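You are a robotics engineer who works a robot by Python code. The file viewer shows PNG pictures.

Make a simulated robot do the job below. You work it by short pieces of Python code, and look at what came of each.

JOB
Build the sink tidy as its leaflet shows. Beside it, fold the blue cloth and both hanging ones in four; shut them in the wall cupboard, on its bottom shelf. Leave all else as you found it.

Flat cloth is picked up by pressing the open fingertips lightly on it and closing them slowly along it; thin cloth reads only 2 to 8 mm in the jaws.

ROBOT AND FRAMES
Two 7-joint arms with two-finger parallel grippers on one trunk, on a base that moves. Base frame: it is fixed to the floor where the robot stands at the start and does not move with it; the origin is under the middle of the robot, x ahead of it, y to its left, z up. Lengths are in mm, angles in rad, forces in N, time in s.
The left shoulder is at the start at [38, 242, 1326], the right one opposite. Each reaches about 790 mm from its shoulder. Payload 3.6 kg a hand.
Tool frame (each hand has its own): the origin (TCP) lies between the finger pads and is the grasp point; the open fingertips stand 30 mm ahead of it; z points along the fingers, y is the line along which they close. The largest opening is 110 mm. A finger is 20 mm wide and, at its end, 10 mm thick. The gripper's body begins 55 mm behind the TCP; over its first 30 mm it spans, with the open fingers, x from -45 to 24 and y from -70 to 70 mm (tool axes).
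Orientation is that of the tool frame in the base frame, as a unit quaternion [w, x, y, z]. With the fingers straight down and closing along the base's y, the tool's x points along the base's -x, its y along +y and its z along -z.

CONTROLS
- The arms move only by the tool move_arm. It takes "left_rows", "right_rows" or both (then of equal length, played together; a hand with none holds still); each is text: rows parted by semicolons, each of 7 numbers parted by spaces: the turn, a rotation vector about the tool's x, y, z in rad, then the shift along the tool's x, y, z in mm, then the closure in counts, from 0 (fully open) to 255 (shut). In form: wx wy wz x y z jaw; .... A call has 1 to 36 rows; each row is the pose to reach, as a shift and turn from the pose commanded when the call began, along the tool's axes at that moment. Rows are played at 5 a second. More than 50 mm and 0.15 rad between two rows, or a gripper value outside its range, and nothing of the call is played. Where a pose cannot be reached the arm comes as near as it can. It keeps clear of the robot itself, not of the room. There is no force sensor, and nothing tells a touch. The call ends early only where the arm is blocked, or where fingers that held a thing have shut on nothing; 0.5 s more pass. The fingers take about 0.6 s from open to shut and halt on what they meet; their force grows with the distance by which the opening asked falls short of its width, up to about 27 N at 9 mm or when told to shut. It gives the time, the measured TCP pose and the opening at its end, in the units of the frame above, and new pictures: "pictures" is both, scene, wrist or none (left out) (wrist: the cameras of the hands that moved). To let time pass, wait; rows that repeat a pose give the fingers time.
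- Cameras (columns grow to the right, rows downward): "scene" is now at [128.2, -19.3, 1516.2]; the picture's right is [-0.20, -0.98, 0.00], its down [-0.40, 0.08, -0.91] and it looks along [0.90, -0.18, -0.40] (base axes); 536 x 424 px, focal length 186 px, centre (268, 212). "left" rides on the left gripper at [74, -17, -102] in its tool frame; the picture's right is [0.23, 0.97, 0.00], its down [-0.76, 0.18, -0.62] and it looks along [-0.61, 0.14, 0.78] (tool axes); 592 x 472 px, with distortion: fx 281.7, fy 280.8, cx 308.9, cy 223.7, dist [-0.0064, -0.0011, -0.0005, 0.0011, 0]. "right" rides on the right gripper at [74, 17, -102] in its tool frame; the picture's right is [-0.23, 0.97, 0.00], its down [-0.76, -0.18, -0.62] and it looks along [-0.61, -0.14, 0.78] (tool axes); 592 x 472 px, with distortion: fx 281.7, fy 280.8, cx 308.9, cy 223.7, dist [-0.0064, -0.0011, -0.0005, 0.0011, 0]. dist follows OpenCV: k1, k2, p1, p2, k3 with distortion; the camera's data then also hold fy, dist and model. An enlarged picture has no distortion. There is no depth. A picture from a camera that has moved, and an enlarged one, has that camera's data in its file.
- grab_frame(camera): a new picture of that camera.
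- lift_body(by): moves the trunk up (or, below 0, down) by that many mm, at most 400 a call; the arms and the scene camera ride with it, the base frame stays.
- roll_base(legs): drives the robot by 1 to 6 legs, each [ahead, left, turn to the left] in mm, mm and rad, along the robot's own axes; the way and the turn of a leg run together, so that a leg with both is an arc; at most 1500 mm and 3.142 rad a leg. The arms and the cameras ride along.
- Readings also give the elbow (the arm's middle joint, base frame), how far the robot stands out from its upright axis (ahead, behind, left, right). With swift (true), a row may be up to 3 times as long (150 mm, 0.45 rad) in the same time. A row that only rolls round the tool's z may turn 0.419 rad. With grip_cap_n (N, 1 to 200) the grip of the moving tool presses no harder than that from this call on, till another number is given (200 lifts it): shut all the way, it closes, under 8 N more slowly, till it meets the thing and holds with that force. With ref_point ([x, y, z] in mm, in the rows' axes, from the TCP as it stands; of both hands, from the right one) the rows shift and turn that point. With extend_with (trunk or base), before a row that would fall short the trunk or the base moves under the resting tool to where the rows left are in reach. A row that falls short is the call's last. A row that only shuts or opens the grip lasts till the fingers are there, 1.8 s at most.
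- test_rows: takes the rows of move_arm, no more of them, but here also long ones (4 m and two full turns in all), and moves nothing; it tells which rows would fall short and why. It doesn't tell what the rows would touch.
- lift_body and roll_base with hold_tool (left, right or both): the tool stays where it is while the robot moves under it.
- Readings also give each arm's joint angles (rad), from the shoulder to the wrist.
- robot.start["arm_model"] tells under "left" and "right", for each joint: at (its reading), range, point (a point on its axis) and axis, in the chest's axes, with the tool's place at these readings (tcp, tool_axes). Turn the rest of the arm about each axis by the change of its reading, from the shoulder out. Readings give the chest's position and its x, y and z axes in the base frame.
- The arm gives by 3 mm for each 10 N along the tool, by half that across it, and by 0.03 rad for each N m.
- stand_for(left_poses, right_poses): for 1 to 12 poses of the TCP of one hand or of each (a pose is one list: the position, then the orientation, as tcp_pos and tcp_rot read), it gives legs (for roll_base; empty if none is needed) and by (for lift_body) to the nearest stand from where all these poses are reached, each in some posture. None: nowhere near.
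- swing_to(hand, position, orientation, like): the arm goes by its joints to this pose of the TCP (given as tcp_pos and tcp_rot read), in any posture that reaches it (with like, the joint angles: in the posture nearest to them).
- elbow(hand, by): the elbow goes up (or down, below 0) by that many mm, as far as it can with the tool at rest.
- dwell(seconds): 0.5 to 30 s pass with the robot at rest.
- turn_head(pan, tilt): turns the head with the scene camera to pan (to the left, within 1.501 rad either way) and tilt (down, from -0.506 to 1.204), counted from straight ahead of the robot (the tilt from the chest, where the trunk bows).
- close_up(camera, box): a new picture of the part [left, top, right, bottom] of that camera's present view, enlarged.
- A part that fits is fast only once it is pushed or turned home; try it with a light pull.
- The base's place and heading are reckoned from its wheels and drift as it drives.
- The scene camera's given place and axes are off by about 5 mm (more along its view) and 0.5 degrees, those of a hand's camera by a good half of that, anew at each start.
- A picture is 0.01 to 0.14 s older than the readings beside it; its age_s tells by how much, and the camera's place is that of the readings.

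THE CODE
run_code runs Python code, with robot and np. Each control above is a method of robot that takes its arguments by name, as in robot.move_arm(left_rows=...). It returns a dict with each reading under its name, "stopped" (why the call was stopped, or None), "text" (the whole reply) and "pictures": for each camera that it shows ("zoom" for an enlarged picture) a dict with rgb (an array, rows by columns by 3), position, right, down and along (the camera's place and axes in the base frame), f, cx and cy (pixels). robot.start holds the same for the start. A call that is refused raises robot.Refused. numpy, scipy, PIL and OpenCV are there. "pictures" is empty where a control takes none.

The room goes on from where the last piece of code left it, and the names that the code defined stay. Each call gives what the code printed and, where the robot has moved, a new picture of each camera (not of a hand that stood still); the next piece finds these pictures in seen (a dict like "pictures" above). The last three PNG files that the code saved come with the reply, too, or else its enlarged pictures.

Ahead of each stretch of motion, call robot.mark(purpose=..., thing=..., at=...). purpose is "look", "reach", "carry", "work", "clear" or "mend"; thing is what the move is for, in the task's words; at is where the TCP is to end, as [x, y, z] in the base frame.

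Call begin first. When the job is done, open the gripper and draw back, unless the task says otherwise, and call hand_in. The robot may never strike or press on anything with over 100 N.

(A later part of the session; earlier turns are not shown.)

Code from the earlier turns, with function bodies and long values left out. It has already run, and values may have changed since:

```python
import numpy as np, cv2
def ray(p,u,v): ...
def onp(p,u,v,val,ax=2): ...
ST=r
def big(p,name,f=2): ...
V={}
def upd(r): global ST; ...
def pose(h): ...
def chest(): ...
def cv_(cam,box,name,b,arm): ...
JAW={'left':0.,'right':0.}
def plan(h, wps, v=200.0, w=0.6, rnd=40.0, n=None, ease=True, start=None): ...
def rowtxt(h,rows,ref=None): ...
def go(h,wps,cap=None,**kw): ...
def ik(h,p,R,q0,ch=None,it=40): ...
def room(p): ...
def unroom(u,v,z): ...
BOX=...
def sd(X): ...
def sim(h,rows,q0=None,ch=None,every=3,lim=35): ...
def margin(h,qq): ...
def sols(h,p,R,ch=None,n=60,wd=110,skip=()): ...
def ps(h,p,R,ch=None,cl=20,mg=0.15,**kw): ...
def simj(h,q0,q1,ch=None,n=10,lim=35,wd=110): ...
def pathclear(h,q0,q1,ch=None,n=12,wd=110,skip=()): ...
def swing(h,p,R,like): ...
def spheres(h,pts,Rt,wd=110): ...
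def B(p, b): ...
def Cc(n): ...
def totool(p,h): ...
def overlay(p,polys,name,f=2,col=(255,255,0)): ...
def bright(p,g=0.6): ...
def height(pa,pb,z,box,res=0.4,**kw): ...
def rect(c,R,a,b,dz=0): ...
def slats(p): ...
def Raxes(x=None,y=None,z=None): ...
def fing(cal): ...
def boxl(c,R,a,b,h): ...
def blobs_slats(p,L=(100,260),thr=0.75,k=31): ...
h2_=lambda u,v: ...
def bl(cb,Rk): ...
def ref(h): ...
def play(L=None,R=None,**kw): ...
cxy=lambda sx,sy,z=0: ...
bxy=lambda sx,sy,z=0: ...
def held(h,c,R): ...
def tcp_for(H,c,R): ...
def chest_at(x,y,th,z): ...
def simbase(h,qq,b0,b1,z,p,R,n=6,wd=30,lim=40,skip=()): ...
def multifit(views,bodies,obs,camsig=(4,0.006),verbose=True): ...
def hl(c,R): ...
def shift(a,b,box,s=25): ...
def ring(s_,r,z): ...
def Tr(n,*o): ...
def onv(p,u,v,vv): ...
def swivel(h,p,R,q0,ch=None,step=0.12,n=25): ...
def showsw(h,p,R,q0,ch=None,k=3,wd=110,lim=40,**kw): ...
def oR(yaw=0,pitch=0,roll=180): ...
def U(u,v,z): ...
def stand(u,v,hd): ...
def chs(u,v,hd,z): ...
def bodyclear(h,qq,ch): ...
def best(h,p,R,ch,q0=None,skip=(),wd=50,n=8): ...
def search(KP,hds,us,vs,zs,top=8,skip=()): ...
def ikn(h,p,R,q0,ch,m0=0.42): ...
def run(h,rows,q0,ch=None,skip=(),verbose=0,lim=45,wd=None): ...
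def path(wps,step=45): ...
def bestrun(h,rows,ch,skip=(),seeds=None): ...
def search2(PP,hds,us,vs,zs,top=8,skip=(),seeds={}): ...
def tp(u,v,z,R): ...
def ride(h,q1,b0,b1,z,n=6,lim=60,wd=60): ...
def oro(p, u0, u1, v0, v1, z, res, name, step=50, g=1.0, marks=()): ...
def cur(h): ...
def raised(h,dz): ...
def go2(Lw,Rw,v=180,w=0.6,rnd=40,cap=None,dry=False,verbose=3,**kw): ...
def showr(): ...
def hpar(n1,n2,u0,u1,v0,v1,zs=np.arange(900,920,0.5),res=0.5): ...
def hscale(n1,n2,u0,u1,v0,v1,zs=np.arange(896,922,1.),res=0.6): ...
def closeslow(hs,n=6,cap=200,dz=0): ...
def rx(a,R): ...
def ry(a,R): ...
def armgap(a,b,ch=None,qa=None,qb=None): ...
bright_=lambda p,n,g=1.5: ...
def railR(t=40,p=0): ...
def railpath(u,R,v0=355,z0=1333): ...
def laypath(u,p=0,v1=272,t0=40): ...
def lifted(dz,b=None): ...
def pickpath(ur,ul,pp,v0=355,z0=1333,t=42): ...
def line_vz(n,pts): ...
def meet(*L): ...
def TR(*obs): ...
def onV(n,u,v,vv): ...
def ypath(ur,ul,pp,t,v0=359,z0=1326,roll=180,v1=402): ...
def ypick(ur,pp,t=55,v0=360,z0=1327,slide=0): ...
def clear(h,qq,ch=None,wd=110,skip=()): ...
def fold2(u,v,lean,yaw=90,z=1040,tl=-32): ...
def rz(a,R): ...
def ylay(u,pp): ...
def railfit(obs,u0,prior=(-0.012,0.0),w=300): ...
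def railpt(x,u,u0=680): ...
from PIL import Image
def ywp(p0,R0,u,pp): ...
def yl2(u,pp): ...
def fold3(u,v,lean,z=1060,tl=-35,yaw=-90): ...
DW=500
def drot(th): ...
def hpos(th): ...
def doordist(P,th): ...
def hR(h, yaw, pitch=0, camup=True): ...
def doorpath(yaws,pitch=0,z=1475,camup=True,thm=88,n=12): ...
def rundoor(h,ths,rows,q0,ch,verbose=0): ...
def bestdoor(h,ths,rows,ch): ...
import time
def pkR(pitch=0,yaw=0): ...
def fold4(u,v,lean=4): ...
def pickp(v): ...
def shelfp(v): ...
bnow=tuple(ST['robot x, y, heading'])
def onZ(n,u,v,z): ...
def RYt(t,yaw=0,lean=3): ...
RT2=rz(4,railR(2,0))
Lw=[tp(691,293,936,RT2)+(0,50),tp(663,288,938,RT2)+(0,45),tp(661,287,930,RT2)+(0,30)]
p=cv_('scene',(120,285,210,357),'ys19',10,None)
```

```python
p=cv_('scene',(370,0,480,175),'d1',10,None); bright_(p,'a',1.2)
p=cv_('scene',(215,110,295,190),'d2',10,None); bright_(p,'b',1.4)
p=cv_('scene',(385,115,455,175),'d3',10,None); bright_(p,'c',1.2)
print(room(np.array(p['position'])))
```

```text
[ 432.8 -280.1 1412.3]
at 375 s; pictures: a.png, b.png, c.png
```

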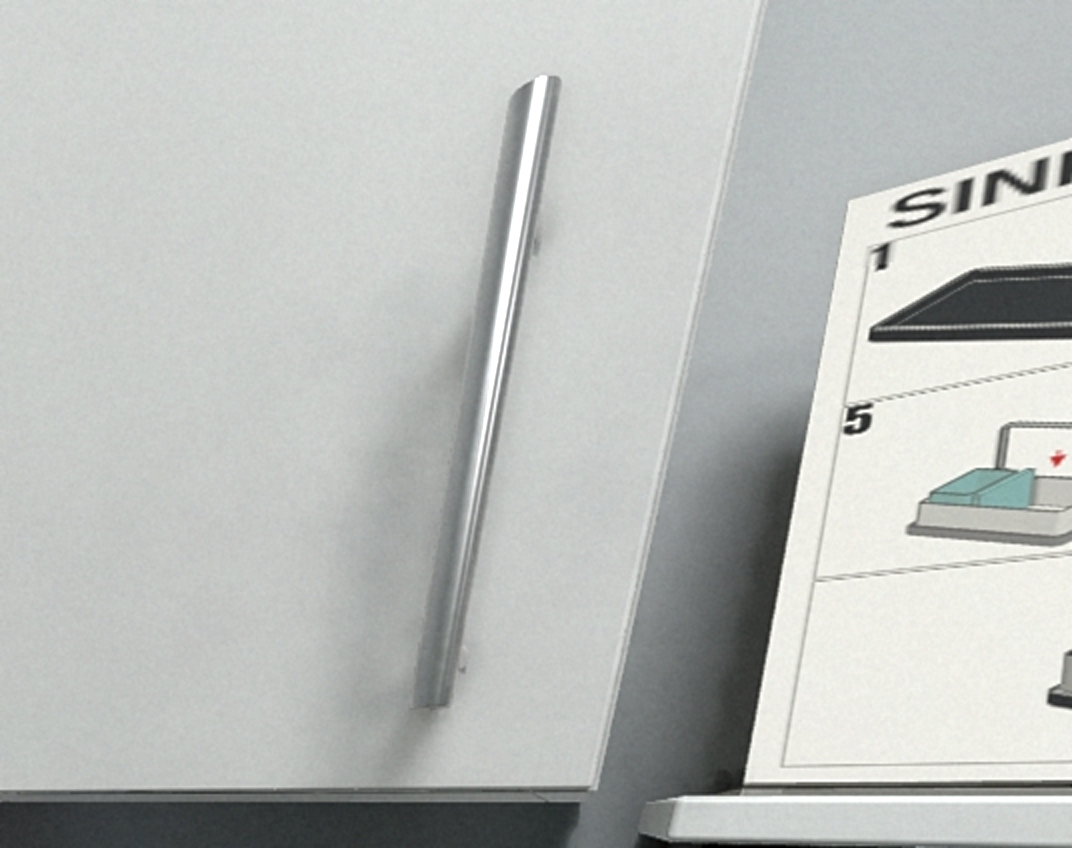

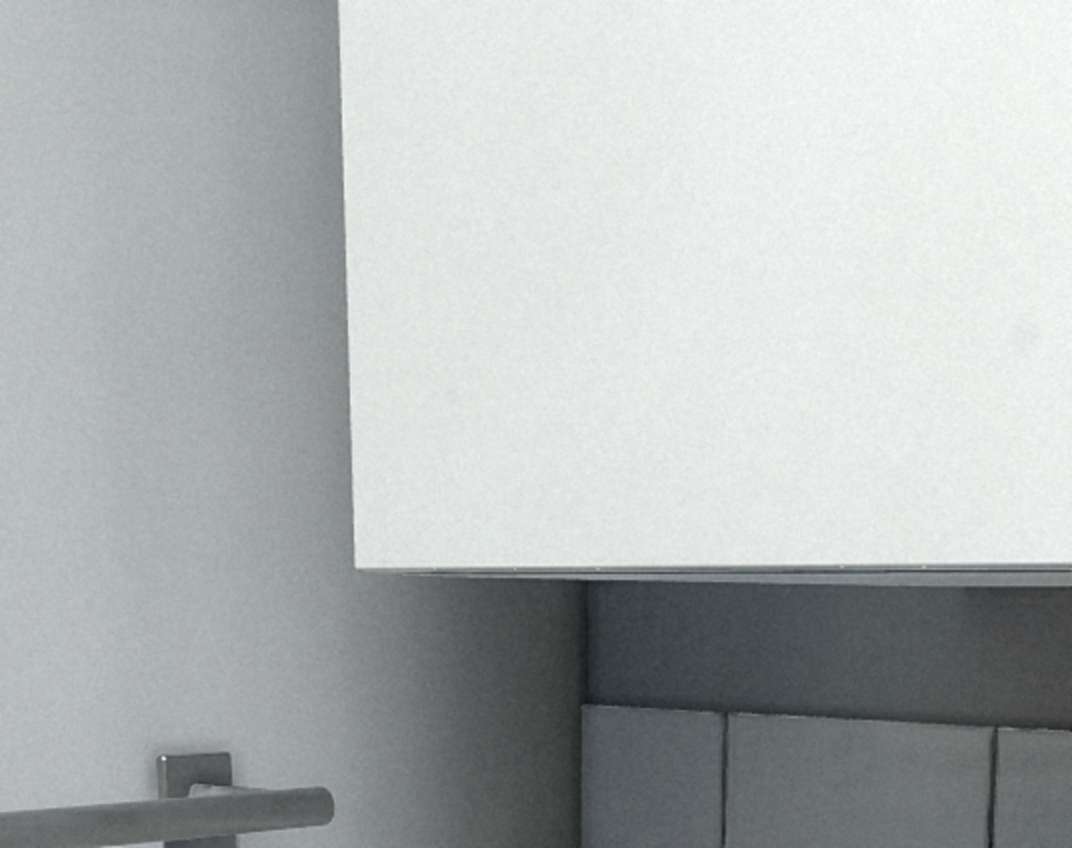

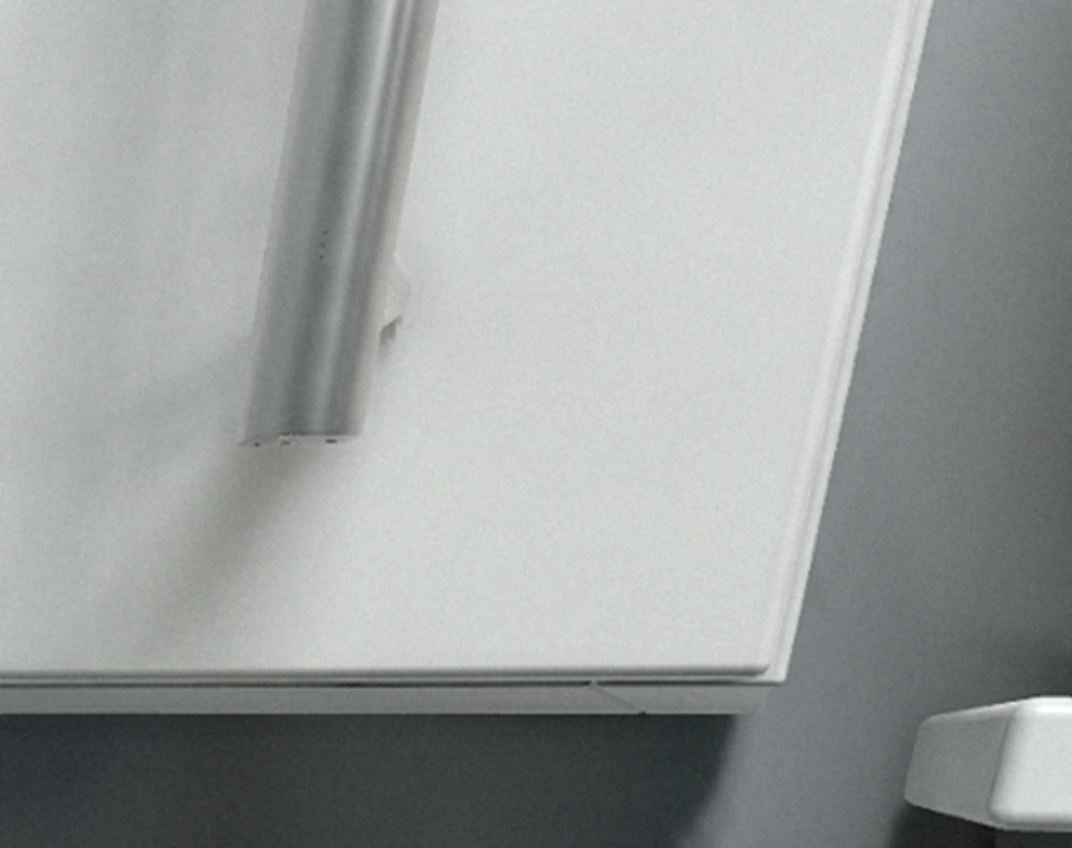

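```python
def onU(n,u,v,uu):
    o,d=ray(Cc(n),*h2_(u,v));o=room(o);d=room(d);return (o+d*(uu-o[0])/d[0]).round(1)
print('BR',onU('d3',770,670,851),'BL',onU('d2',356,567,858),onU('d2',356,567,851))
print('bar bottom',onU('d3',245,441,808),onU('d3',357,436,808),'top',onU('d1',535,85,808),'posts',onU('d1',463,660,850),onU('d1',536,245,850))
V['st']=(robot.start['pictures']['scene'],'scene',0,None)
im=robot.start['pictures']['scene']['rgb'][90:170,290:330];Image.fromarray(cv2.resize(im,None,fx=10,fy=10,interpolation=cv2.INTER_CUBIC)).save('a.png')
print([ (k,V[k][2]) for k in V if V[k][1]=='scene'])
```

```text
BR [ 851.  -279.5 1419.9] BL [ 858.   212.4 1420.1] [ 851.   204.3 1419.9]
bar bottom [ 808.  -230.6 1444. ] [ 808.  -240.8 1443.9] top [ 808.  -234.9 1608.3] posts [ 850.  -238.3 1463.1] [ 850.  -238.1 1586.2]
[('s0', 0), ('h3', 0), ('p1', 1), ('p2', 1), ('p3', 1), ('p4', 1), ('p5', 1), ('p6', 9), ('h1', 7), ('h2', 0), ('H1', 0), ('H2', 1), ('S0', 0), ('q1', 1), ('q2', 1), ('t1', 7), ('t2', 2), ('t3', 2), ('t4', 2), ('t5', 2), ('u1', 3), ('u2', 3), ('v1', 3), ('v2', 3), ('v3', 3), ('v4', 3), ('v5', 3), ('v6', 3), ('v7', 3), ('v8', 3), ('w1', 4), ('w2', 4), ('w3', 4), ('w4', 4), ('w5', 4), ('w6', 4), ('w7', 4), ('w8', 4), ('w9', 4), ('w10', 4), ('w11', 4), ('w12', 4), ('w13', 4), ('w14', 4), ('x1', 5), ('x2', 5), ('x3', 5), ('y1', 9), ('z1', 7), ('z2', 7), ('z3', 7), ('z4', 7), ('z5', 7), ('z6', 7), ('z7', 7), ('z8', 7), ('z9', 7), ('z10', 7), ('z11', 7), ('z12', 7), ('g1s', 7), ('g4', 7), ('g5', 7), ('g7', 7), ('s1', 7), ('b1', 7), ('s3', 7), ('s4', 7), ('s6', 7), ('s7', 7), ('b2', 8), ('b3', 8), ('b4', 8), ('b5', 8), ('b6', 8), ('b7', 8), ('b8', 8), ('b9', 8), ('b10', 8), ('b11', 8), ('ps1', 9), ('ps2', 9), ('p9', 9), ('p10', 9), ('p11', 9), ('p12', 9), ('p14', 9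), ('p15', 9), ('p18', 9), ('ys2', 9), ('ys3', 9), ('ys4', 9), ('ys5', 9), ('ys6', 9), ('ys9', 10), ('ys10', 10), ('ys11', 10), ('ys12', 10), ('ys13', 10), ('ys14', 10), ('ys17', 10), ('ys18', 10), ('ys19', 10), ('d1', 10), ('d2', 10), ('d3', 10), ('st', 0)]
at 375 s; pictures: a.png
```

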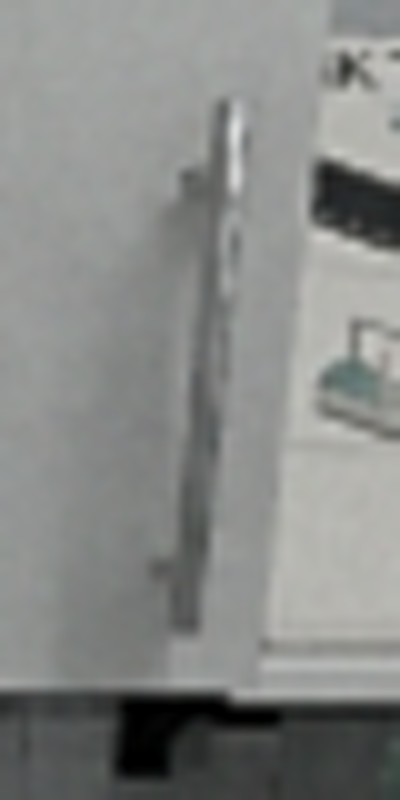

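```python
HG=np.array([862.,212.]);HD0=np.array([810.,-236.])
BOX['cupboard']=([850,-283,1417],[1200,218,2200]);BOX['dhandle']=([803,-243,1440],[855,-229,1612])
p_,R_=ref('left')
for y0,yaws in ((-35,(-35,-50,-25)),(-35,(-35,-55,-30)),(-30,(-30,-45,-20))):
  for pit in (0,-15):
    RH0=hR('left',y0,pit);hp=U(*HD0,1492)
    Lw=[(p_+[0,0,2],R_,26,20),(p_+[0,0,60],R_,34,100),(U(670,150,1230),hR('left',y0/2,-50),45,200),(hp-95*RH0.apply([0,0,1]),RH0,50,200)]
    a=plan('left',Lw,start=(p_,R_,255),rnd=50)
    b,Q=run('left',a,ST['left_joint angles'])
    q1,e=ikn('left',hp-12*RH0.apply([0,0,1]),RH0,Q[-1],chest())
    ths,rows=doorpath(yaws,pitch=pit,z=1492,thm=86,n=14)
    print(yaws,pit,len(a),b,np.round(Q[-1],2).tolist(),rundoor('left',ths,rows,q1,chest())[0])
print(robot.test_rows(left_rows=rowtxt('left',a[:36],ref('left')))['text'])
```

```text
(-35, -50, -25) 0 23 (62, 'dhandle:finger', 22) [2.06, 0.85, -0.93, 1.99, -2.16, 1.13, 0.42] (44, 'door:body', 13)
(-35, -50, -25) -15 24 (60, 'dhandle:finger', 23) [2.19, 0.69, -0.91, 1.7, -2.06, 1.53, 0.08] (21, 'lim:', 11)
(-35, -55, -30) 0 23 (62, 'dhandle:finger', 22) [2.06, 0.85, -0.93, 1.99, -2.16, 1.13, 0.42] (36, 'wall:fore', 13)
(-35, -55, -30) -15 24 (60, 'dhandle:finger', 23) [2.19, 0.69, -0.91, 1.7, -2.06, 1.53, 0.08] (19, 'lim:', 11)
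(-30, -45, -20) 0 23 (62, 'dhandle:finger', 22) [2.09, 0.82, -0.95, 2.03, -2.31, 1.25, 0.51] (38, 'door:body', 13)
(-30, -45, -20) -15 24 (60, 'dhandle:finger', 23) [2.23, 0.67, -0.92, 1.74, -2.17, 1.59, 0.17] (16, 'lim:', 11)
every row is in reach
at 375 s; pictures: scene
```

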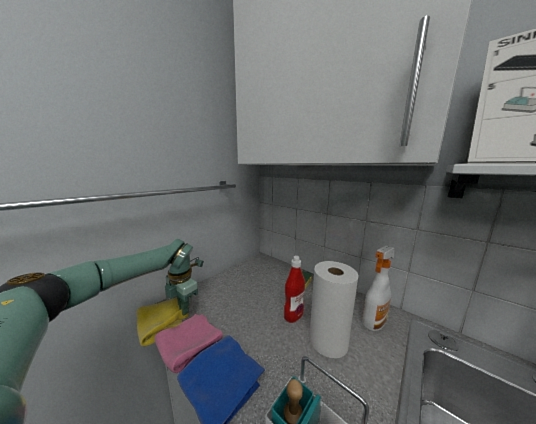

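```python
RH0=hR('left',-35,0);hp=U(*HD0,1492)
Lw=[(p_+[0,0,2],R_,26,20),(p_+[0,0,60],R_,34,100),(U(670,150,1230),hR('left',-17,-50),45,200),(hp-95*RH0.apply([0,0,1]),RH0,50,200)]
a=plan('left',Lw,start=(p_,R_,255),rnd=50)
print(np.round([room(x[0]) for x in a[:6]],1).tolist(),[round(x[2]) for x in a[:6]])
robot.mark(purpose='reach',thing='wall cupboard door',at=[float(x) for x in hp])
r=play(L=a);showr()
p=cv_('scene',(120,285,210,357),'ys20',10,None); bright_(p,'a',1.5)
p=cv_('left',(180,0,460,260),'dl1',10,None); bright_(p,'b',1.0)
```

```text
[[661.1, 286.0, 960.6], [661.1, 286.0, 967.0], [661.1, 286.0, 986.7], [661.2, 284.3, 1007.6], [661.8, 275.3, 1032.7], [662.9, 258.6, 1062.2]] [235, 193, 187, 180, 175, 171]
left [ 731.8 -182.1 1492. ] d [-0.4 -0.6  0. ] w 48.4 el [ 513.  134. 1301.] [2.06, 0.85, -0.93, 1.99, -2.16, 1.13, 0.43]
right [ 760.1 -509.6 1161.1] d [0. 0. 0.] w 40.0 el [ 601. -805. 1218.] [1.7, 0.96, -1.13, 2.26, -2.46, 2.0, 1.54]
at 380 s; pictures: scene, left, a.png, b.png
```

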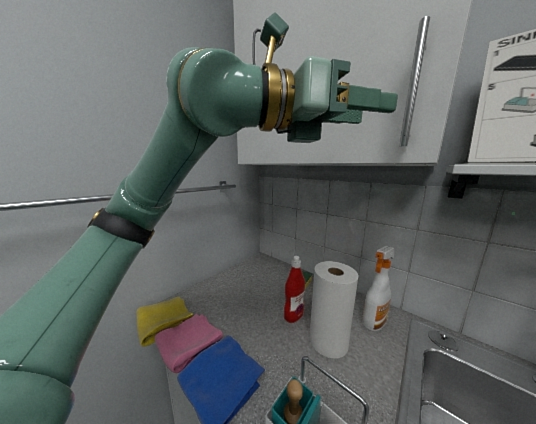

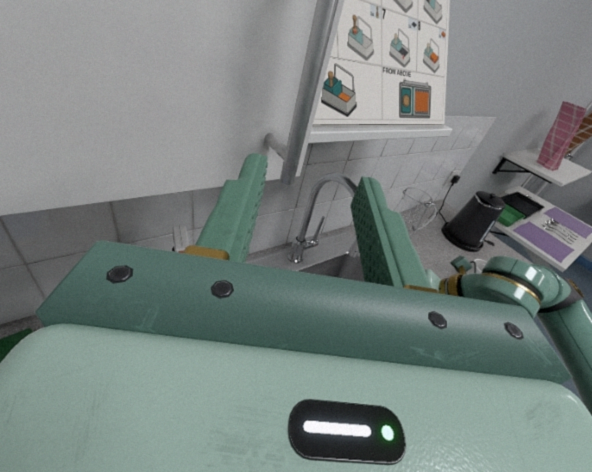

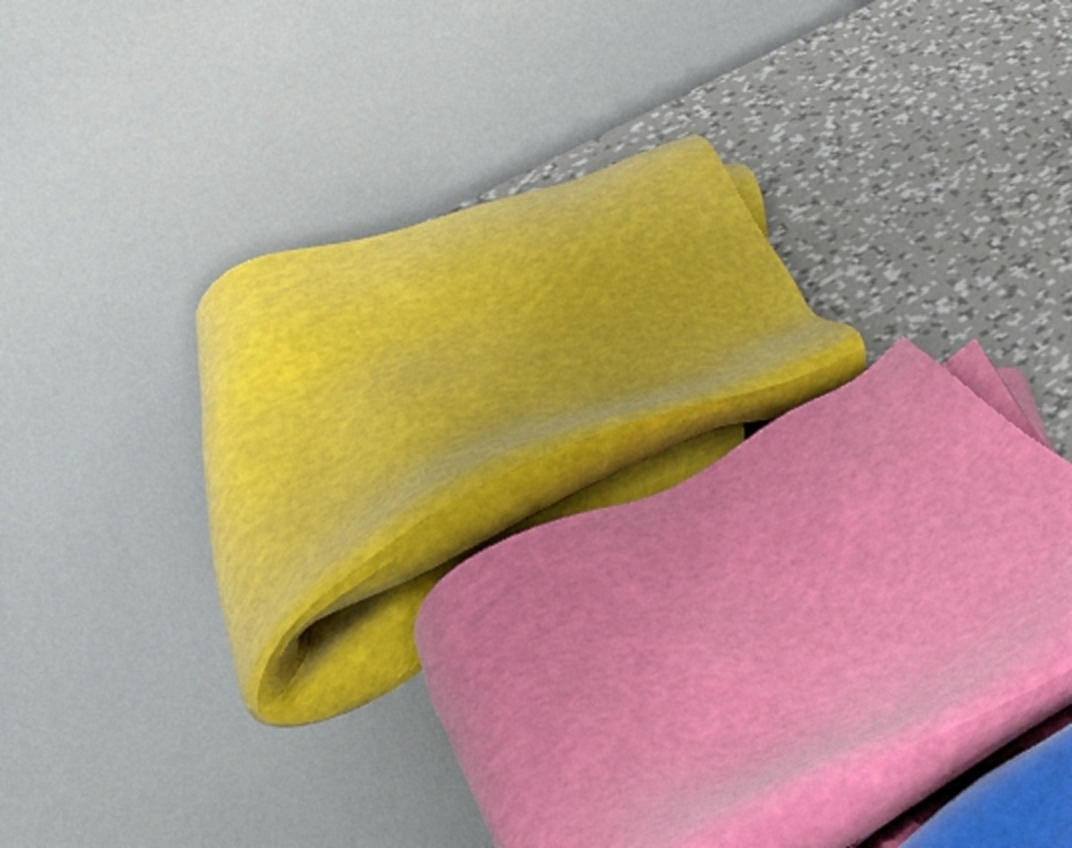

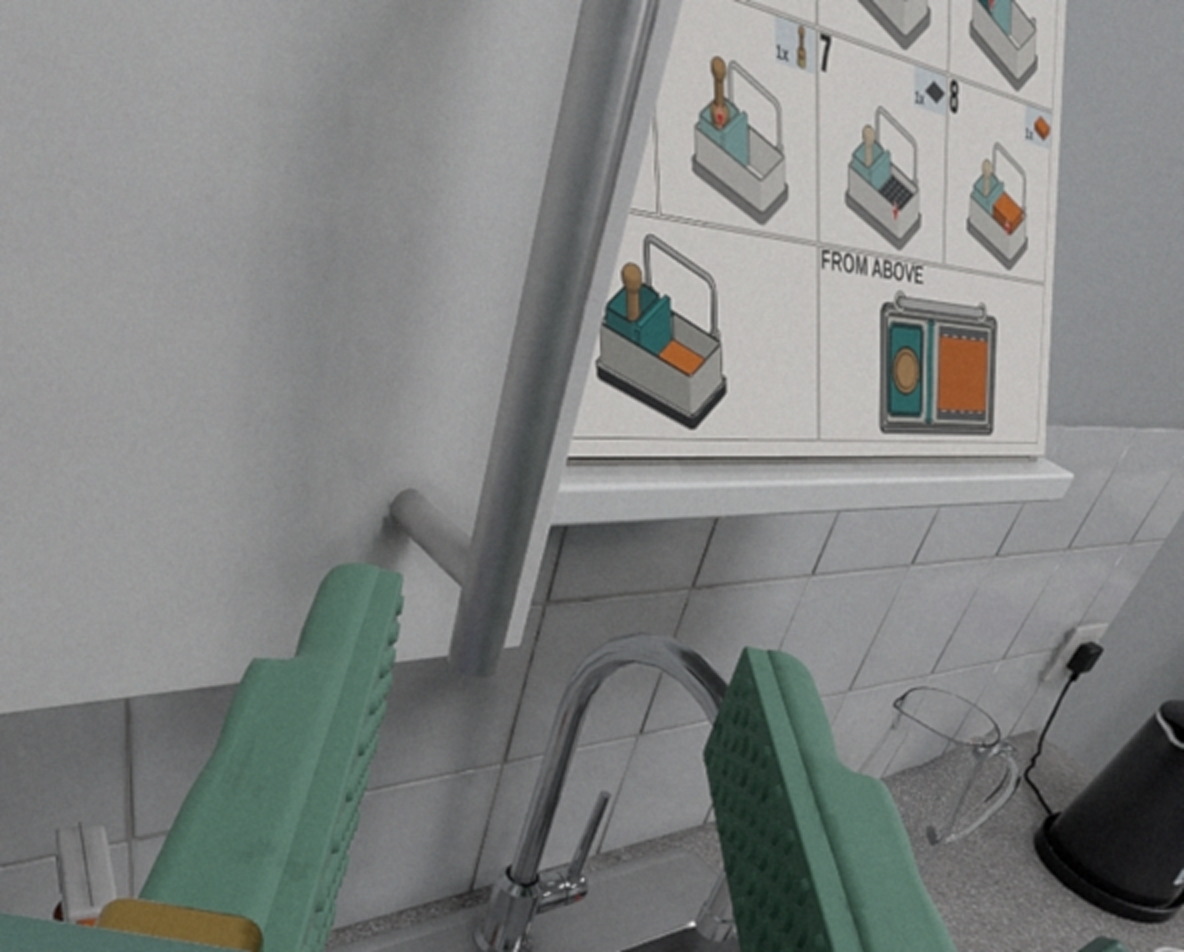

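```python
print('bar bottom',TR(('dl1',474,664),('d3',301,440)))
print('BR',TR(('dl1',520,646),('d3',770,670)))
print('post root',TR(('dl1',407,510),('d3',370,295)))
def az(n,pts):
    A=[]
    for uv in pts:
        o,d=ray(Cc(n),*h2_(*uv));o=room(o);d=room(d);A.append(np.arctan2(d[1],d[0]))
    return o[:2],np.array(A)
o1,a1=az('dl1',[(581,0),(657,0),(452,650),(499,655),(515,330),(578,330)]);print(o1,np.degrees(a1).round(2))
o2,a2=az('d3',[(245,441),(357,436),(305,0),(438,0)]);print(o2,np.degrees(a2).round(2))
print(meet((o1,a1.mean()),(o2,a2.mean())))
# door's bottom edge in the hand picture, on z=1420
print([onZ('dl1',*x,1419) for x in((0,712),(245,685),(520,646))])
V['dl0']=(seen['left'],'left',10,None)
print([room(onp(Cc('dl0'),*x,1419)).round(1) for x in((0,216),(110,201),(220,187))])
```

```text
bar bottom (array([ 823.9, -234.6, 1445.6]), array([0.6, 0.6]))
BR (array([ 863.7, -280.2, 1420.6]), array([0.6, 0.6]))
post root (array([ 862.5, -235. , 1465.5]), array([0.2, 0.2]))
[ 659.2 -109.1] [-35.9 -39.1 -35.9 -38.8 -35.9 -39. ]
[ 439.  -272.4] [6.5 4.9 6.6 4.8]
(array([ 822.3, -234.1]), array([0., 0.]))
[array([ 868.7, -143.7, 1419. ]), array([ 866.2, -198.6, 1419. ]), array([ 866.7, -283.1, 1419. ])]
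[array([ 868.3,  -53.2, 1419. ]), array([ 868.2, -111.7, 1419. ]), array([ 866.6, -194.9, 1419. ])]
at 380 s; pictures: none, as the robot has not moved
```

```python
HD0=np.array([823.,-234.3]);HG=np.array([878.,217.])
BOX['cupboard']=([862,-283,1417],[1200,220,2200]);BOX['dhandle']=([817,-241,1440],[865,-228,1612])
def doordist(P,th):
    L=(room(P)[:,:2]-HG)@drot(th)
    c=np.array([875-HG[0],-DW/2]);hx=np.array([12,DW/2]);d=np.c_[np.maximum(np.abs(L-c)-hx,0),np.maximum(1417-P[:,2],0)]
    return np.linalg.norm(d,axis=1)
hp=U(*HD0,1492);zt=RH0.apply([0,0,1])
Lw=[(hp-45*zt,RH0,36,80),(hp-9*zt,RH0,34,50)]
robot.mark(purpose='reach',thing='wall cupboard door',at=[float(x) for x in Lw[-1][0]])
r=go('left',Lw,rnd=10);showr()
big(r['pictures']['left'] if 'left' in r['pictures'] else robot.grab_frame(camera='left')['pictures']['left'],'a',2)
r=upd(robot.move_arm(left_rows='0 0 0 0 0 0 255',grip_cap_n=20)); JAW['left']=255;showr()
```

```text
left [ 815.9 -229.7 1492. ] d [ 0.2 -0.6  0. ] w 36.3 el [ 566.   80. 1307.] [2.02, 0.62, -1.01, 1.72, -2.26, 1.04, 0.38]
right [ 760.2 -509.9 1161. ] d [0. 0. 0.] w 40.0 el [ 601. -805. 1218.] [1.7, 0.96, -1.13, 2.26, -2.45, 2.0, 1.54]
left [ 815.3 -229.3 1491.6] d [-0.3 -0.2 -0.4] w 11.9 el [ 566.   81. 1306.] [2.02, 0.62, -1.01, 1.73, -2.27, 1.03, 0.38]
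right [ 760.1 -509.5 1161.1] d [0. 0. 0.] w 40.0 el [ 601. -805. 1218.] [1.7, 0.96, -1.13, 2.26, -2.45, 2.0, 1.54]
at 384 s; pictures: scene, left, a.png
```

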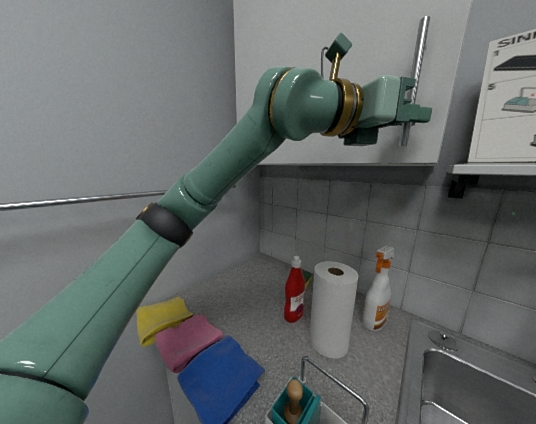

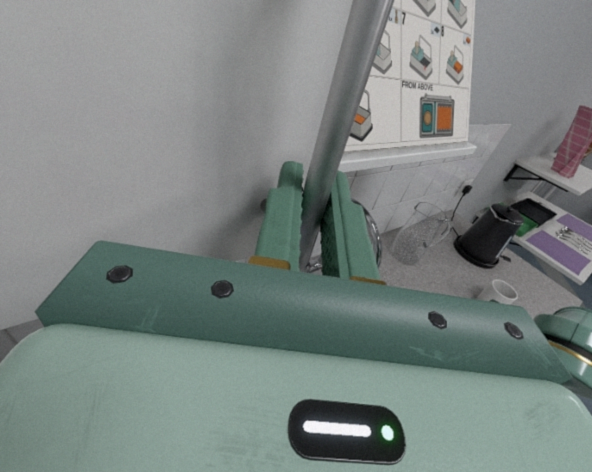

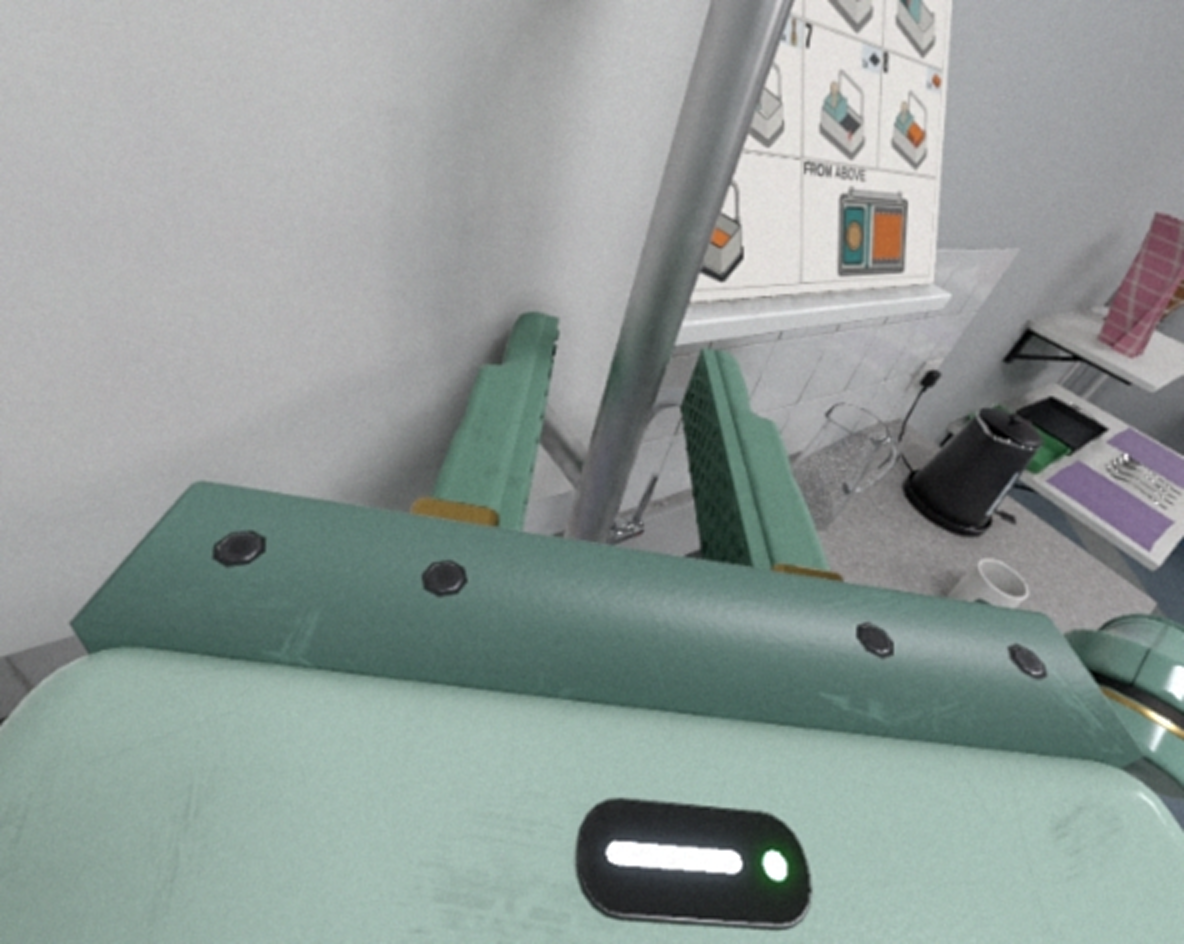

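```python
ycf=np.polyfit([0,43,86],[-35,-50,-27],2)
DEP=9.
def dpose(th):
    R=hR('left',np.polyval(ycf,th),0);return (U(*hpos(th),1492)-DEP*R.apply([0,0,1]),R)
def drows(t0,t1,rate=14,j=255):
    T=abs(t1-t0)/rate;ta=0.5;N=int(np.ceil((T+ta)/0.2));tt=np.arange(1,N+1)/N*(T+ta)
    s=np.where(tt<ta,tt**2/(2*ta),np.where(tt>T,T-(T+ta-tt)**2/(2*ta),tt-ta/2))/T
    ths=t0+(t1-t0)*s;return ths,[dpose(t)+(j,) for t in ths]
ths,rows=drows(0,87)
print(len(rows),rundoor('left',ths[::2],[(p,R,225) for p,R,j in rows[::2]],ST['left_joint angles'],chest(),verbose=1)[0])
print(robot.test_rows(left_rows=rowtxt('left',rows,ref('left')))['text'])
ths,rows=drows(0,25,rate=11)
robot.mark(purpose='work',thing='wall cupboard door',at=[float(x) for x in dpose(87)[0]])
r=play(L=rows);showr();print(pose('left')[1].inv().apply(pose('left')[0]-ref('left')[0]).round(1),(ref('left')[1].inv()*pose('left')[1]).as_rotvec().round(3))
```

```text
1 [ 811. -229. 1492.] el [ 565.   83. 1305.] [2.02, 0.63, -1.01, 1.74, -2.26, 1.03, 0.38] {}
5 [ 778. -223. 1492.] el [ 552.   99. 1301.] [2.01, 0.69, -0.96, 1.83, -2.18, 1.05, 0.37] {}
10 [ 736. -211. 1492.] el [ 534.  120. 1296.] [2.01, 0.78, -0.9, 1.94, -2.08, 1.06, 0.35] {}
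16 [ 695. -196. 1492.] el [ 512.  140. 1290.] [2.0, 0.87, -0.82, 2.02, -1.96, 1.08, 0.33] {}
21 [ 656. -177. 1492.] el [ 488.  158. 1282.] [1.99, 0.96, -0.74, 2.09, -1.83, 1.09, 0.29] {}
27 [ 619. -154. 1492.] el [ 460.  175. 1273.] [1.97, 1.07, -0.65, 2.14, -1.68, 1.11, 0.23] {}
32 [ 584. -127. 1492.] el [ 427.  190. 1262.] [1.94, 1.18, -0.55, 2.16, -1.53, 1.14, 0.16] {}
38 [ 551.  -98. 1492.] el [ 390.  202. 1250.] [1.89, 1.31, -0.44, 2.15, -1.36, 1.17, 0.05] {}
44 [ 522.  -66. 1492.] el [ 344.  208. 1239.] [1.81, 1.46, -0.34, 2.12, -1.18, 1.2, -0.09] {}
49 [ 495.  -31. 1492.] el [ 279.  205. 1233.] [1.73, 1.67, -0.3, 2.06, -0.92, 1.2, -0.3] {}
55 [ 472.    7. 1492.] el [ 233.  194. 1229.] [1.77, 1.83, -0.39, 1.97, -0.78, 1.29, -0.5] {}
60 [ 453.   46. 1492.] el [ 213.  186. 1223.] [1.81, 1.9, -0.44, 1.87, -0.78, 1.42, -0.63] {}
66 [ 438.   87. 1492.] el [ 202.  181. 1221.] [1.81, 1.94, -0.46, 1.75, -0.83, 1.56, -0.75] {}
71 [ 426.  129. 1492.] el [ 195.  178. 1224.] [1.78, 1.96, -0.45, 1.62, -0.9, 1.69, -0.86] {}
77 [ 419.  172. 1492.] el [ 193.  176. 1232.] [1.71, 1.98, -0.42, 1.47, -0.98, 1.8, -0.97] {}
82 [ 416.  215. 1492.] el [ 193.  176. 1243.] [1.61, 1.98, -0.36, 1.32, -1.06, 1.87, -1.09] {}
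86 [ 416.  248. 1492.] el [ 196.  175. 1255.] [1.52, 1.98, -0.31, 1.2, -1.12, 1.91, -1.17] {'wall': (37, 'fore'), 'rail': (45, 'fore'), 'door': (41, 'body')}
34 (37, 'wall:fore', 16)
every row is in reach
off left [-4.1 -5.   0.3] 0.014
left [ 627.9 -167.4 1492.3] d [-4.1 -5.   0.3] w 11.9 el [ 470.  169. 1277.] [1.98, 1.03, -0.68, 2.13, -1.73, 1.1, 0.26]
right [ 758.7 -511.5 1161.4] d [0. 0. 0.] w 40.0 el [ 600. -805. 1219.] [1.69, 0.96, -1.13, 2.26, -2.46, 2.0, 1.54]
[0.4 6.2 1.7] [-0.  0.  0.]
at 387 s; pictures: scene, left
```

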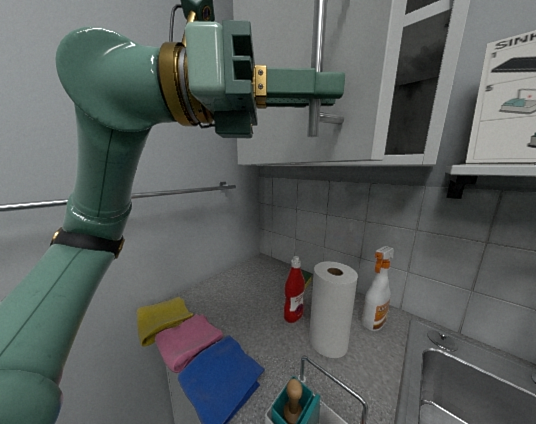

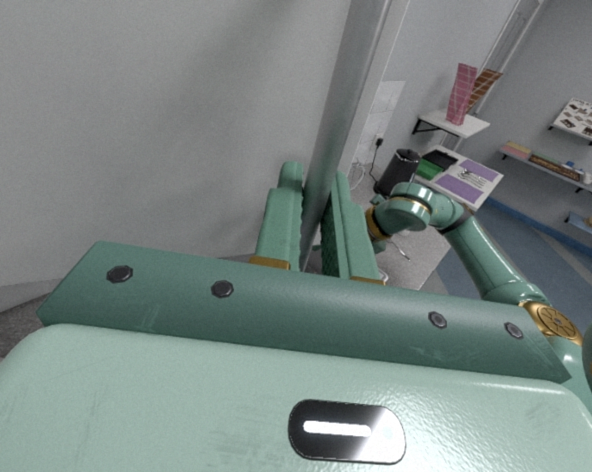

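```python
HG=np.array([864.,220.5])
print(room(dpose(25)[0]),room(pose('left')[0]))
pm=room(pose('left')[0]+DEP*pose('left')[1].apply([0,0,1]))[:2]
v0_=HD0-HG;v1_=pm-HG;th_now=np.degrees(np.arctan2(v0_[1],v0_[0])%(2*np.pi)-np.arctan2(v1_[1],v1_[0])%(2*np.pi));print(th_now,np.linalg.norm(v0_),np.linalg.norm(v1_))
ths,rows=drows(th_now,52,rate=13)
r=play(L=rows);showr();print(pose('left')[1].inv().apply(pose('left')[0]-ref('left')[0]).round(1))
```

```text
[ 628.7 -167.6 1492. ] [ 627.9 -167.4 1492.3]
25.105292727454916 456.6443254875725 456.8959545218014
left [ 474.8  -20.6 1492. ] d [ 0.4 -0.1  0. ] w 11.9 el [ 260.  200. 1227.] [1.84, 1.74, -0.38, 2.04, -0.87, 1.24, -0.36]
right [ 760.4 -509.4 1161.1] d [0. 0. 0.] w 40.0 el [ 602. -805. 1218.] [1.7, 0.96, -1.12, 2.26, -2.45, 2.0, 1.54]
[-0.  -0.3  0.3]
at 390 s; pictures: scene, left
```

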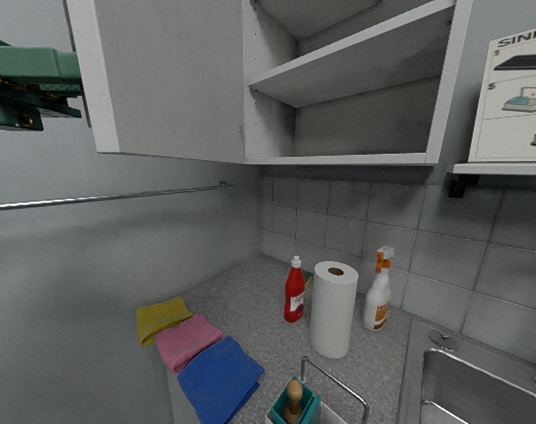

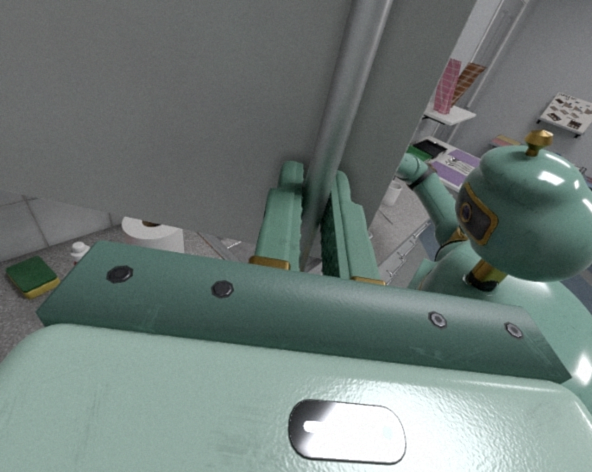

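```python
y52=np.polyval(ycf,52);ycf0=ycf.copy()
ycf2=np.polyfit([52,53,88],[y52,np.polyval(ycf,53),-18],2)
def dyaw(th): return np.polyval(ycf0,th) if th<=52 else np.polyval(ycf2,th)
def dpose(th):
    R=hR('left',dyaw(th),0);return (U(*hpos(th),1492)-DEP*R.apply([0,0,1]),R)
ths,rows=drows(52,88,rate=14)
b,Q=rundoor('left',ths,[(p,R,225) for p,R,j in rows],ST['left_joint angles'],chest(),verbose=1);print(b)
print(robot.test_rows(left_rows=rowtxt('left',rows,ref('left')))['text'])
p=cv_('scene',(235,0,475,175),'c1',10,None); bright_(p,'a',1.6)
```

```text
53 [ 472.  -17. 1492.] el [ 257.  200. 1227.] [1.84, 1.74, -0.38, 2.03, -0.87, 1.26, -0.35] {}
54 [ 466.   -7. 1492.] el [ 248.  198. 1224.] [1.85, 1.78, -0.4, 2.01, -0.85, 1.3, -0.4] {}
57 [ 456.   11. 1492.] el [ 236.  194. 1221.] [1.88, 1.82, -0.43, 1.97, -0.84, 1.35, -0.46] {}
59 [ 446.   30. 1492.] el [ 225.  191. 1217.] [1.89, 1.86, -0.44, 1.92, -0.84, 1.42, -0.52] {}
62 [ 437.   49. 1492.] el [ 217.  188. 1215.] [1.9, 1.89, -0.45, 1.87, -0.85, 1.49, -0.58] {}
65 [ 429.   69. 1492.] el [ 210.  185. 1214.] [1.9, 1.91, -0.46, 1.81, -0.88, 1.55, -0.63] {}
67 [ 422.   89. 1492.] el [ 204.  182. 1214.] [1.89, 1.93, -0.45, 1.75, -0.91, 1.62, -0.69] {}
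70 [ 416.  109. 1492.] el [ 199.  180. 1215.] [1.87, 1.95, -0.44, 1.69, -0.95, 1.67, -0.74] {}
73 [ 410.  130. 1492.] el [ 194.  178. 1217.] [1.85, 1.96, -0.43, 1.63, -0.99, 1.72, -0.79] {}
75 [ 406.  150. 1492.] el [ 190.  176. 1220.] [1.81, 1.98, -0.42, 1.57, -1.03, 1.77, -0.84] {}
78 [ 403.  171. 1492.] el [ 187.  173. 1223.] [1.78, 1.99, -0.4, 1.51, -1.07, 1.8, -0.89] {}
81 [ 401.  192. 1492.] el [ 184.  171. 1228.] [1.74, 2.01, -0.39, 1.45, -1.11, 1.82, -0.94] {}
83 [ 399.  213. 1492.] el [ 181.  170. 1233.] [1.7, 2.02, -0.37, 1.39, -1.14, 1.83, -0.98] {'door': (45, 'body')}
86 [ 399.  232. 1492.] el [ 180.  168. 1238.] [1.67, 2.03, -0.36, 1.34, -1.17, 1.83, -1.02] {'door': (39, 'body')}
87 [ 399.  244. 1492.] el [ 179.  168. 1241.] [1.64, 2.03, -0.35, 1.31, -1.19, 1.83, -1.03] {'door': (36, 'body')}
88 [ 399.  248. 1492.] el [ 179.  167. 1242.] [1.64, 2.03, -0.35, 1.3, -1.2, 1.82, -1.04] {'door': (34, 'body')}
(34, 'door:body', 15)
every row is in reach
at 390 s; pictures: scene, a.png
```

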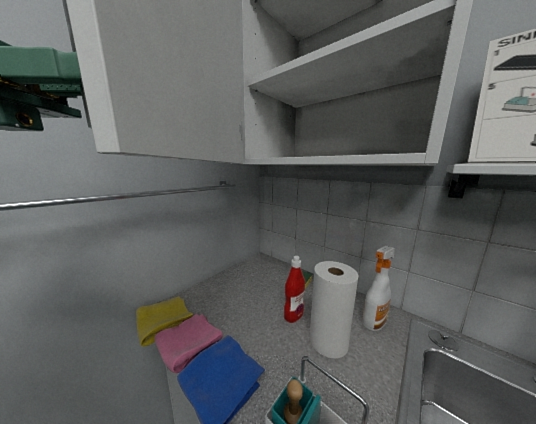

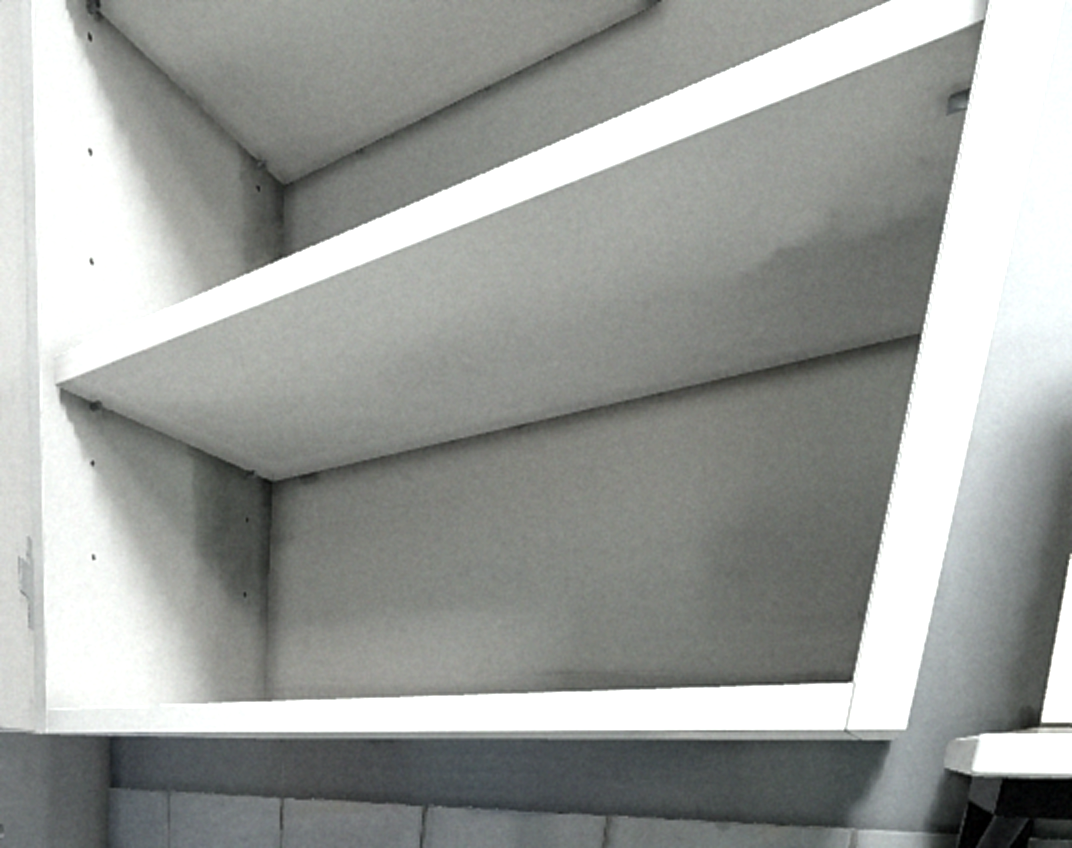

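```python
r=play(L=rows);showr();print(pose('left')[1].inv().apply(pose('left')[0]-ref('left')[0]).round(1))
for nm,uv,uu in (('floor R',(853,682),883),('under R',(847,733),883),('floor L',(48,711),888),('shelf under L',(57,384),895),('shelf under R',(985,20),890),('back L',(272,481),1190),('shelf top',(890,0),890)):
    print(nm,onU('c1',*uv,uu))
```

```text
left [ 398.8  249.2 1490. ] d [-0.7  0.8 -2. ] w 11.9 el [ 178.  167. 1240.] [1.66, 2.03, -0.37, 1.31, -1.19, 1.82, -1.05]
right [ 759.8 -508.8 1161.3] d [0. 0. 0.] w 40.0 el [ 601. -805. 1219.] [1.69, 0.96, -1.13, 2.26, -2.46, 2.0, 1.54]
[-2.  -0.5 -0.9]
floor R [ 883.  -262.7 1437.5]
under R [ 883.  -264.1 1417.9]
floor L [ 888.   207.4 1434.8]
shelf under L [ 895.   199.5 1653.6]
shelf under R [ 890.  -262.2 1653.8]
back L [1190.   209.6 1658.9]
shelf top [ 890.  -234.7 1671.6]
at 394 s; pictures: scene, left
```

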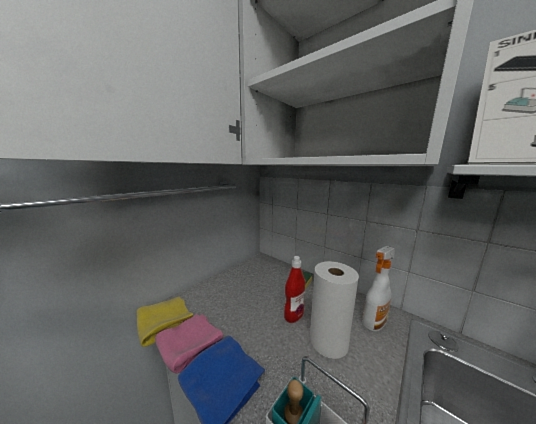

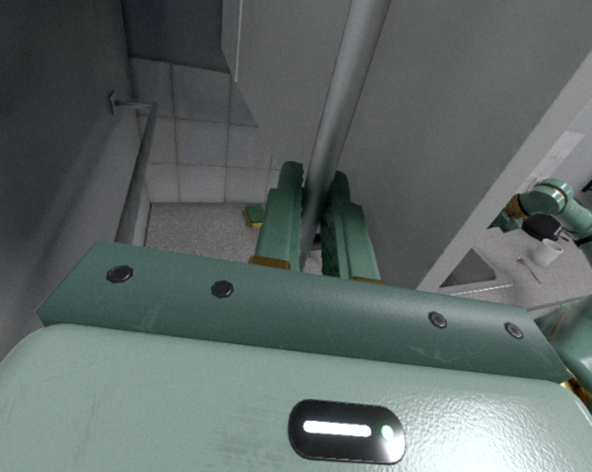

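```python
p=cv_('scene',(125,285,275,424),'pk1',10,None); oro(Cc('pk1'),500,760,-90,440,920,0.5,'a',g=1.5)
BOX0=dict(BOX)
for k in('cupboard','dhandle'): BOX.pop(k,None)
BOX['floor']=([881,-283,1417],[1200,222,1437]);BOX['ceil']=([886,-283,1653],[1200,222,1673])
BOX['sideR']=([881,-283,1417],[1200,-262,2200]);BOX['sideL']=([884,200,1417],[1200,222,2200])
BOX['door']=([360,184,1417],[868,262,2200]);BOX['back']=([1186,-2000,0],[1500,900,2500])
BOX['lowh']=([535,-190,740],[600,-100,875])
def pkR(pitch=0,yaw=0,cam=-1): return rz(yaw,ry(-90+pitch,oR(90*cam,0)))
def pick2(v,yaw,cam,pit=22): return [tp(520,v-60*np.tan(np.radians(yaw)),940,pkR(pit,yaw,cam)),tp(576,v,917,pkR(pit,yaw,cam)),tp(585,v,1080,pkR(pit,yaw,cam))]
def shelf2(v,yaw,cam):
    t=np.tan(np.radians(yaw))
    return [tp(u,v+(u-1000)*t,z,pkR(p_,yaw,cam)) for u,z,p_ in((790,1588,-10),(1045,1588,-10),(1030,1542,5),(992,1506,20),(960,1478,30),(935,1454,35),(860,1456,35))]
def transfer(vp,yp,cam,vs,ys):
    return pick2(vp,yp,cam)+[tp(690,min(vp,60)*0.5+vs*0.5,1320,pkR(5,(yp+ys)/2,cam))]+shelf2(vs,ys,cam)
seedsT={-1:[[1.5,1.3,-1.4,1.8,-1.5,0.9,-2.2],[1.2,0.8,-1.0,1.9,1.5,-1.2,0.5]],1:[[1.5,1.3,-1.4,1.8,-1.5,0.9,0.9],[1.2,0.8,-1.0,1.9,1.5,-1.2,-2.5]]}
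t0=time.time()
for z in (1270,1330,1390):
    ch=chest_at(*bnow,z)
    for nm,args in (('blue',(25,0,1,-182,0)),('pink+',(180,0,1,-30,0)),('pink-',(180,0,-1,-30,0)),('yel',(340,-8,-1,120,8))):
        b,Q=bestrun('left',path(transfer(*args)),ch,skip=('counter:finger','floor:finger'),seeds=seedsT[args[2]])
        print(z,nm,b,None if Q is None else (np.round(Q[0],2).tolist(),np.round(Q[-1],2).tolist()))
print(time.time()-t0)
```

```text
1270 blue (-999, '', 0) None
1270 pink+ (-99, 'reach:', 9) ([0.92, 1.86, -2.15, 1.99, -1.41, -1.04, 1.66], [-0.74, 2.35, 1.53, 1.48, 1.95, -1.56, -0.47])
1270 pink- (-99, 'reach:', 9) ([0.92, 1.86, -2.15, 1.99, -1.41, -1.04, -1.49], [-0.98, 2.46, 1.95, 1.58, 1.94, -2.2, -2.98])
1270 yel (-99, 'reach:', 27) ([0.96, 1.64, -2.2, 1.11, 0.61, 1.39, 1.77], [2.29, 0.3, -0.27, 0.11, 0.97, -1.97, 1.96])
1330 blue (-99, 'reach:', 6) ([0.65, 1.39, -2.14, 2.16, -0.84, -1.51, 1.23], [-0.4, 2.49, 0.7, 2.03, -2.65, 0.56, -2.78])
1330 pink+ (-99, 'reach:', 10) ([0.85, 1.6, -2.23, 1.8, -1.23, -1.22, 1.69], [-0.77, 2.3, 1.33, 1.61, 1.84, -1.34, -0.46])
1330 pink- (-99, 'reach:', 10) ([0.81, 1.6, -2.19, 1.8, -1.23, -1.22, -1.45], [-0.19, 2.55, 0.3, 1.92, 0.86, -0.36, -2.74])
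1330 yel (-99, 'reach:', 7) ([-0.51, 0.99, 0.33, 0.83, -0.68, 1.23, 2.38], [-0.73, 2.17, 1.23, 1.44, 1.86, -1.31, 2.48])
1390 blue (-99, 'reach:', 8) ([-0.65, 1.09, -0.6, 1.93, -1.28, -0.95, 1.03], [-0.94, 2.54, 1.71, 1.75, 1.6, -1.68, 0.05])
1390 pink+ (-99, 'reach:', 11) ([-0.48, 1.36, -0.81, 1.57, -1.41, -1.09, 1.7], [-0.77, 2.25, 1.16, 1.74, 1.69, -1.16, -0.39])
1390 pink- (-99, 'reach:', 11) ([0.63, 1.38, -2.14, 1.57, -1.1, -1.38, -1.35], [-0.31, 2.55, 0.37, 1.93, 1.09, -0.5, -2.9])
1390 yel (-999, '', 0) None
60.50888681411743
at 394 s; pictures: a.png
```

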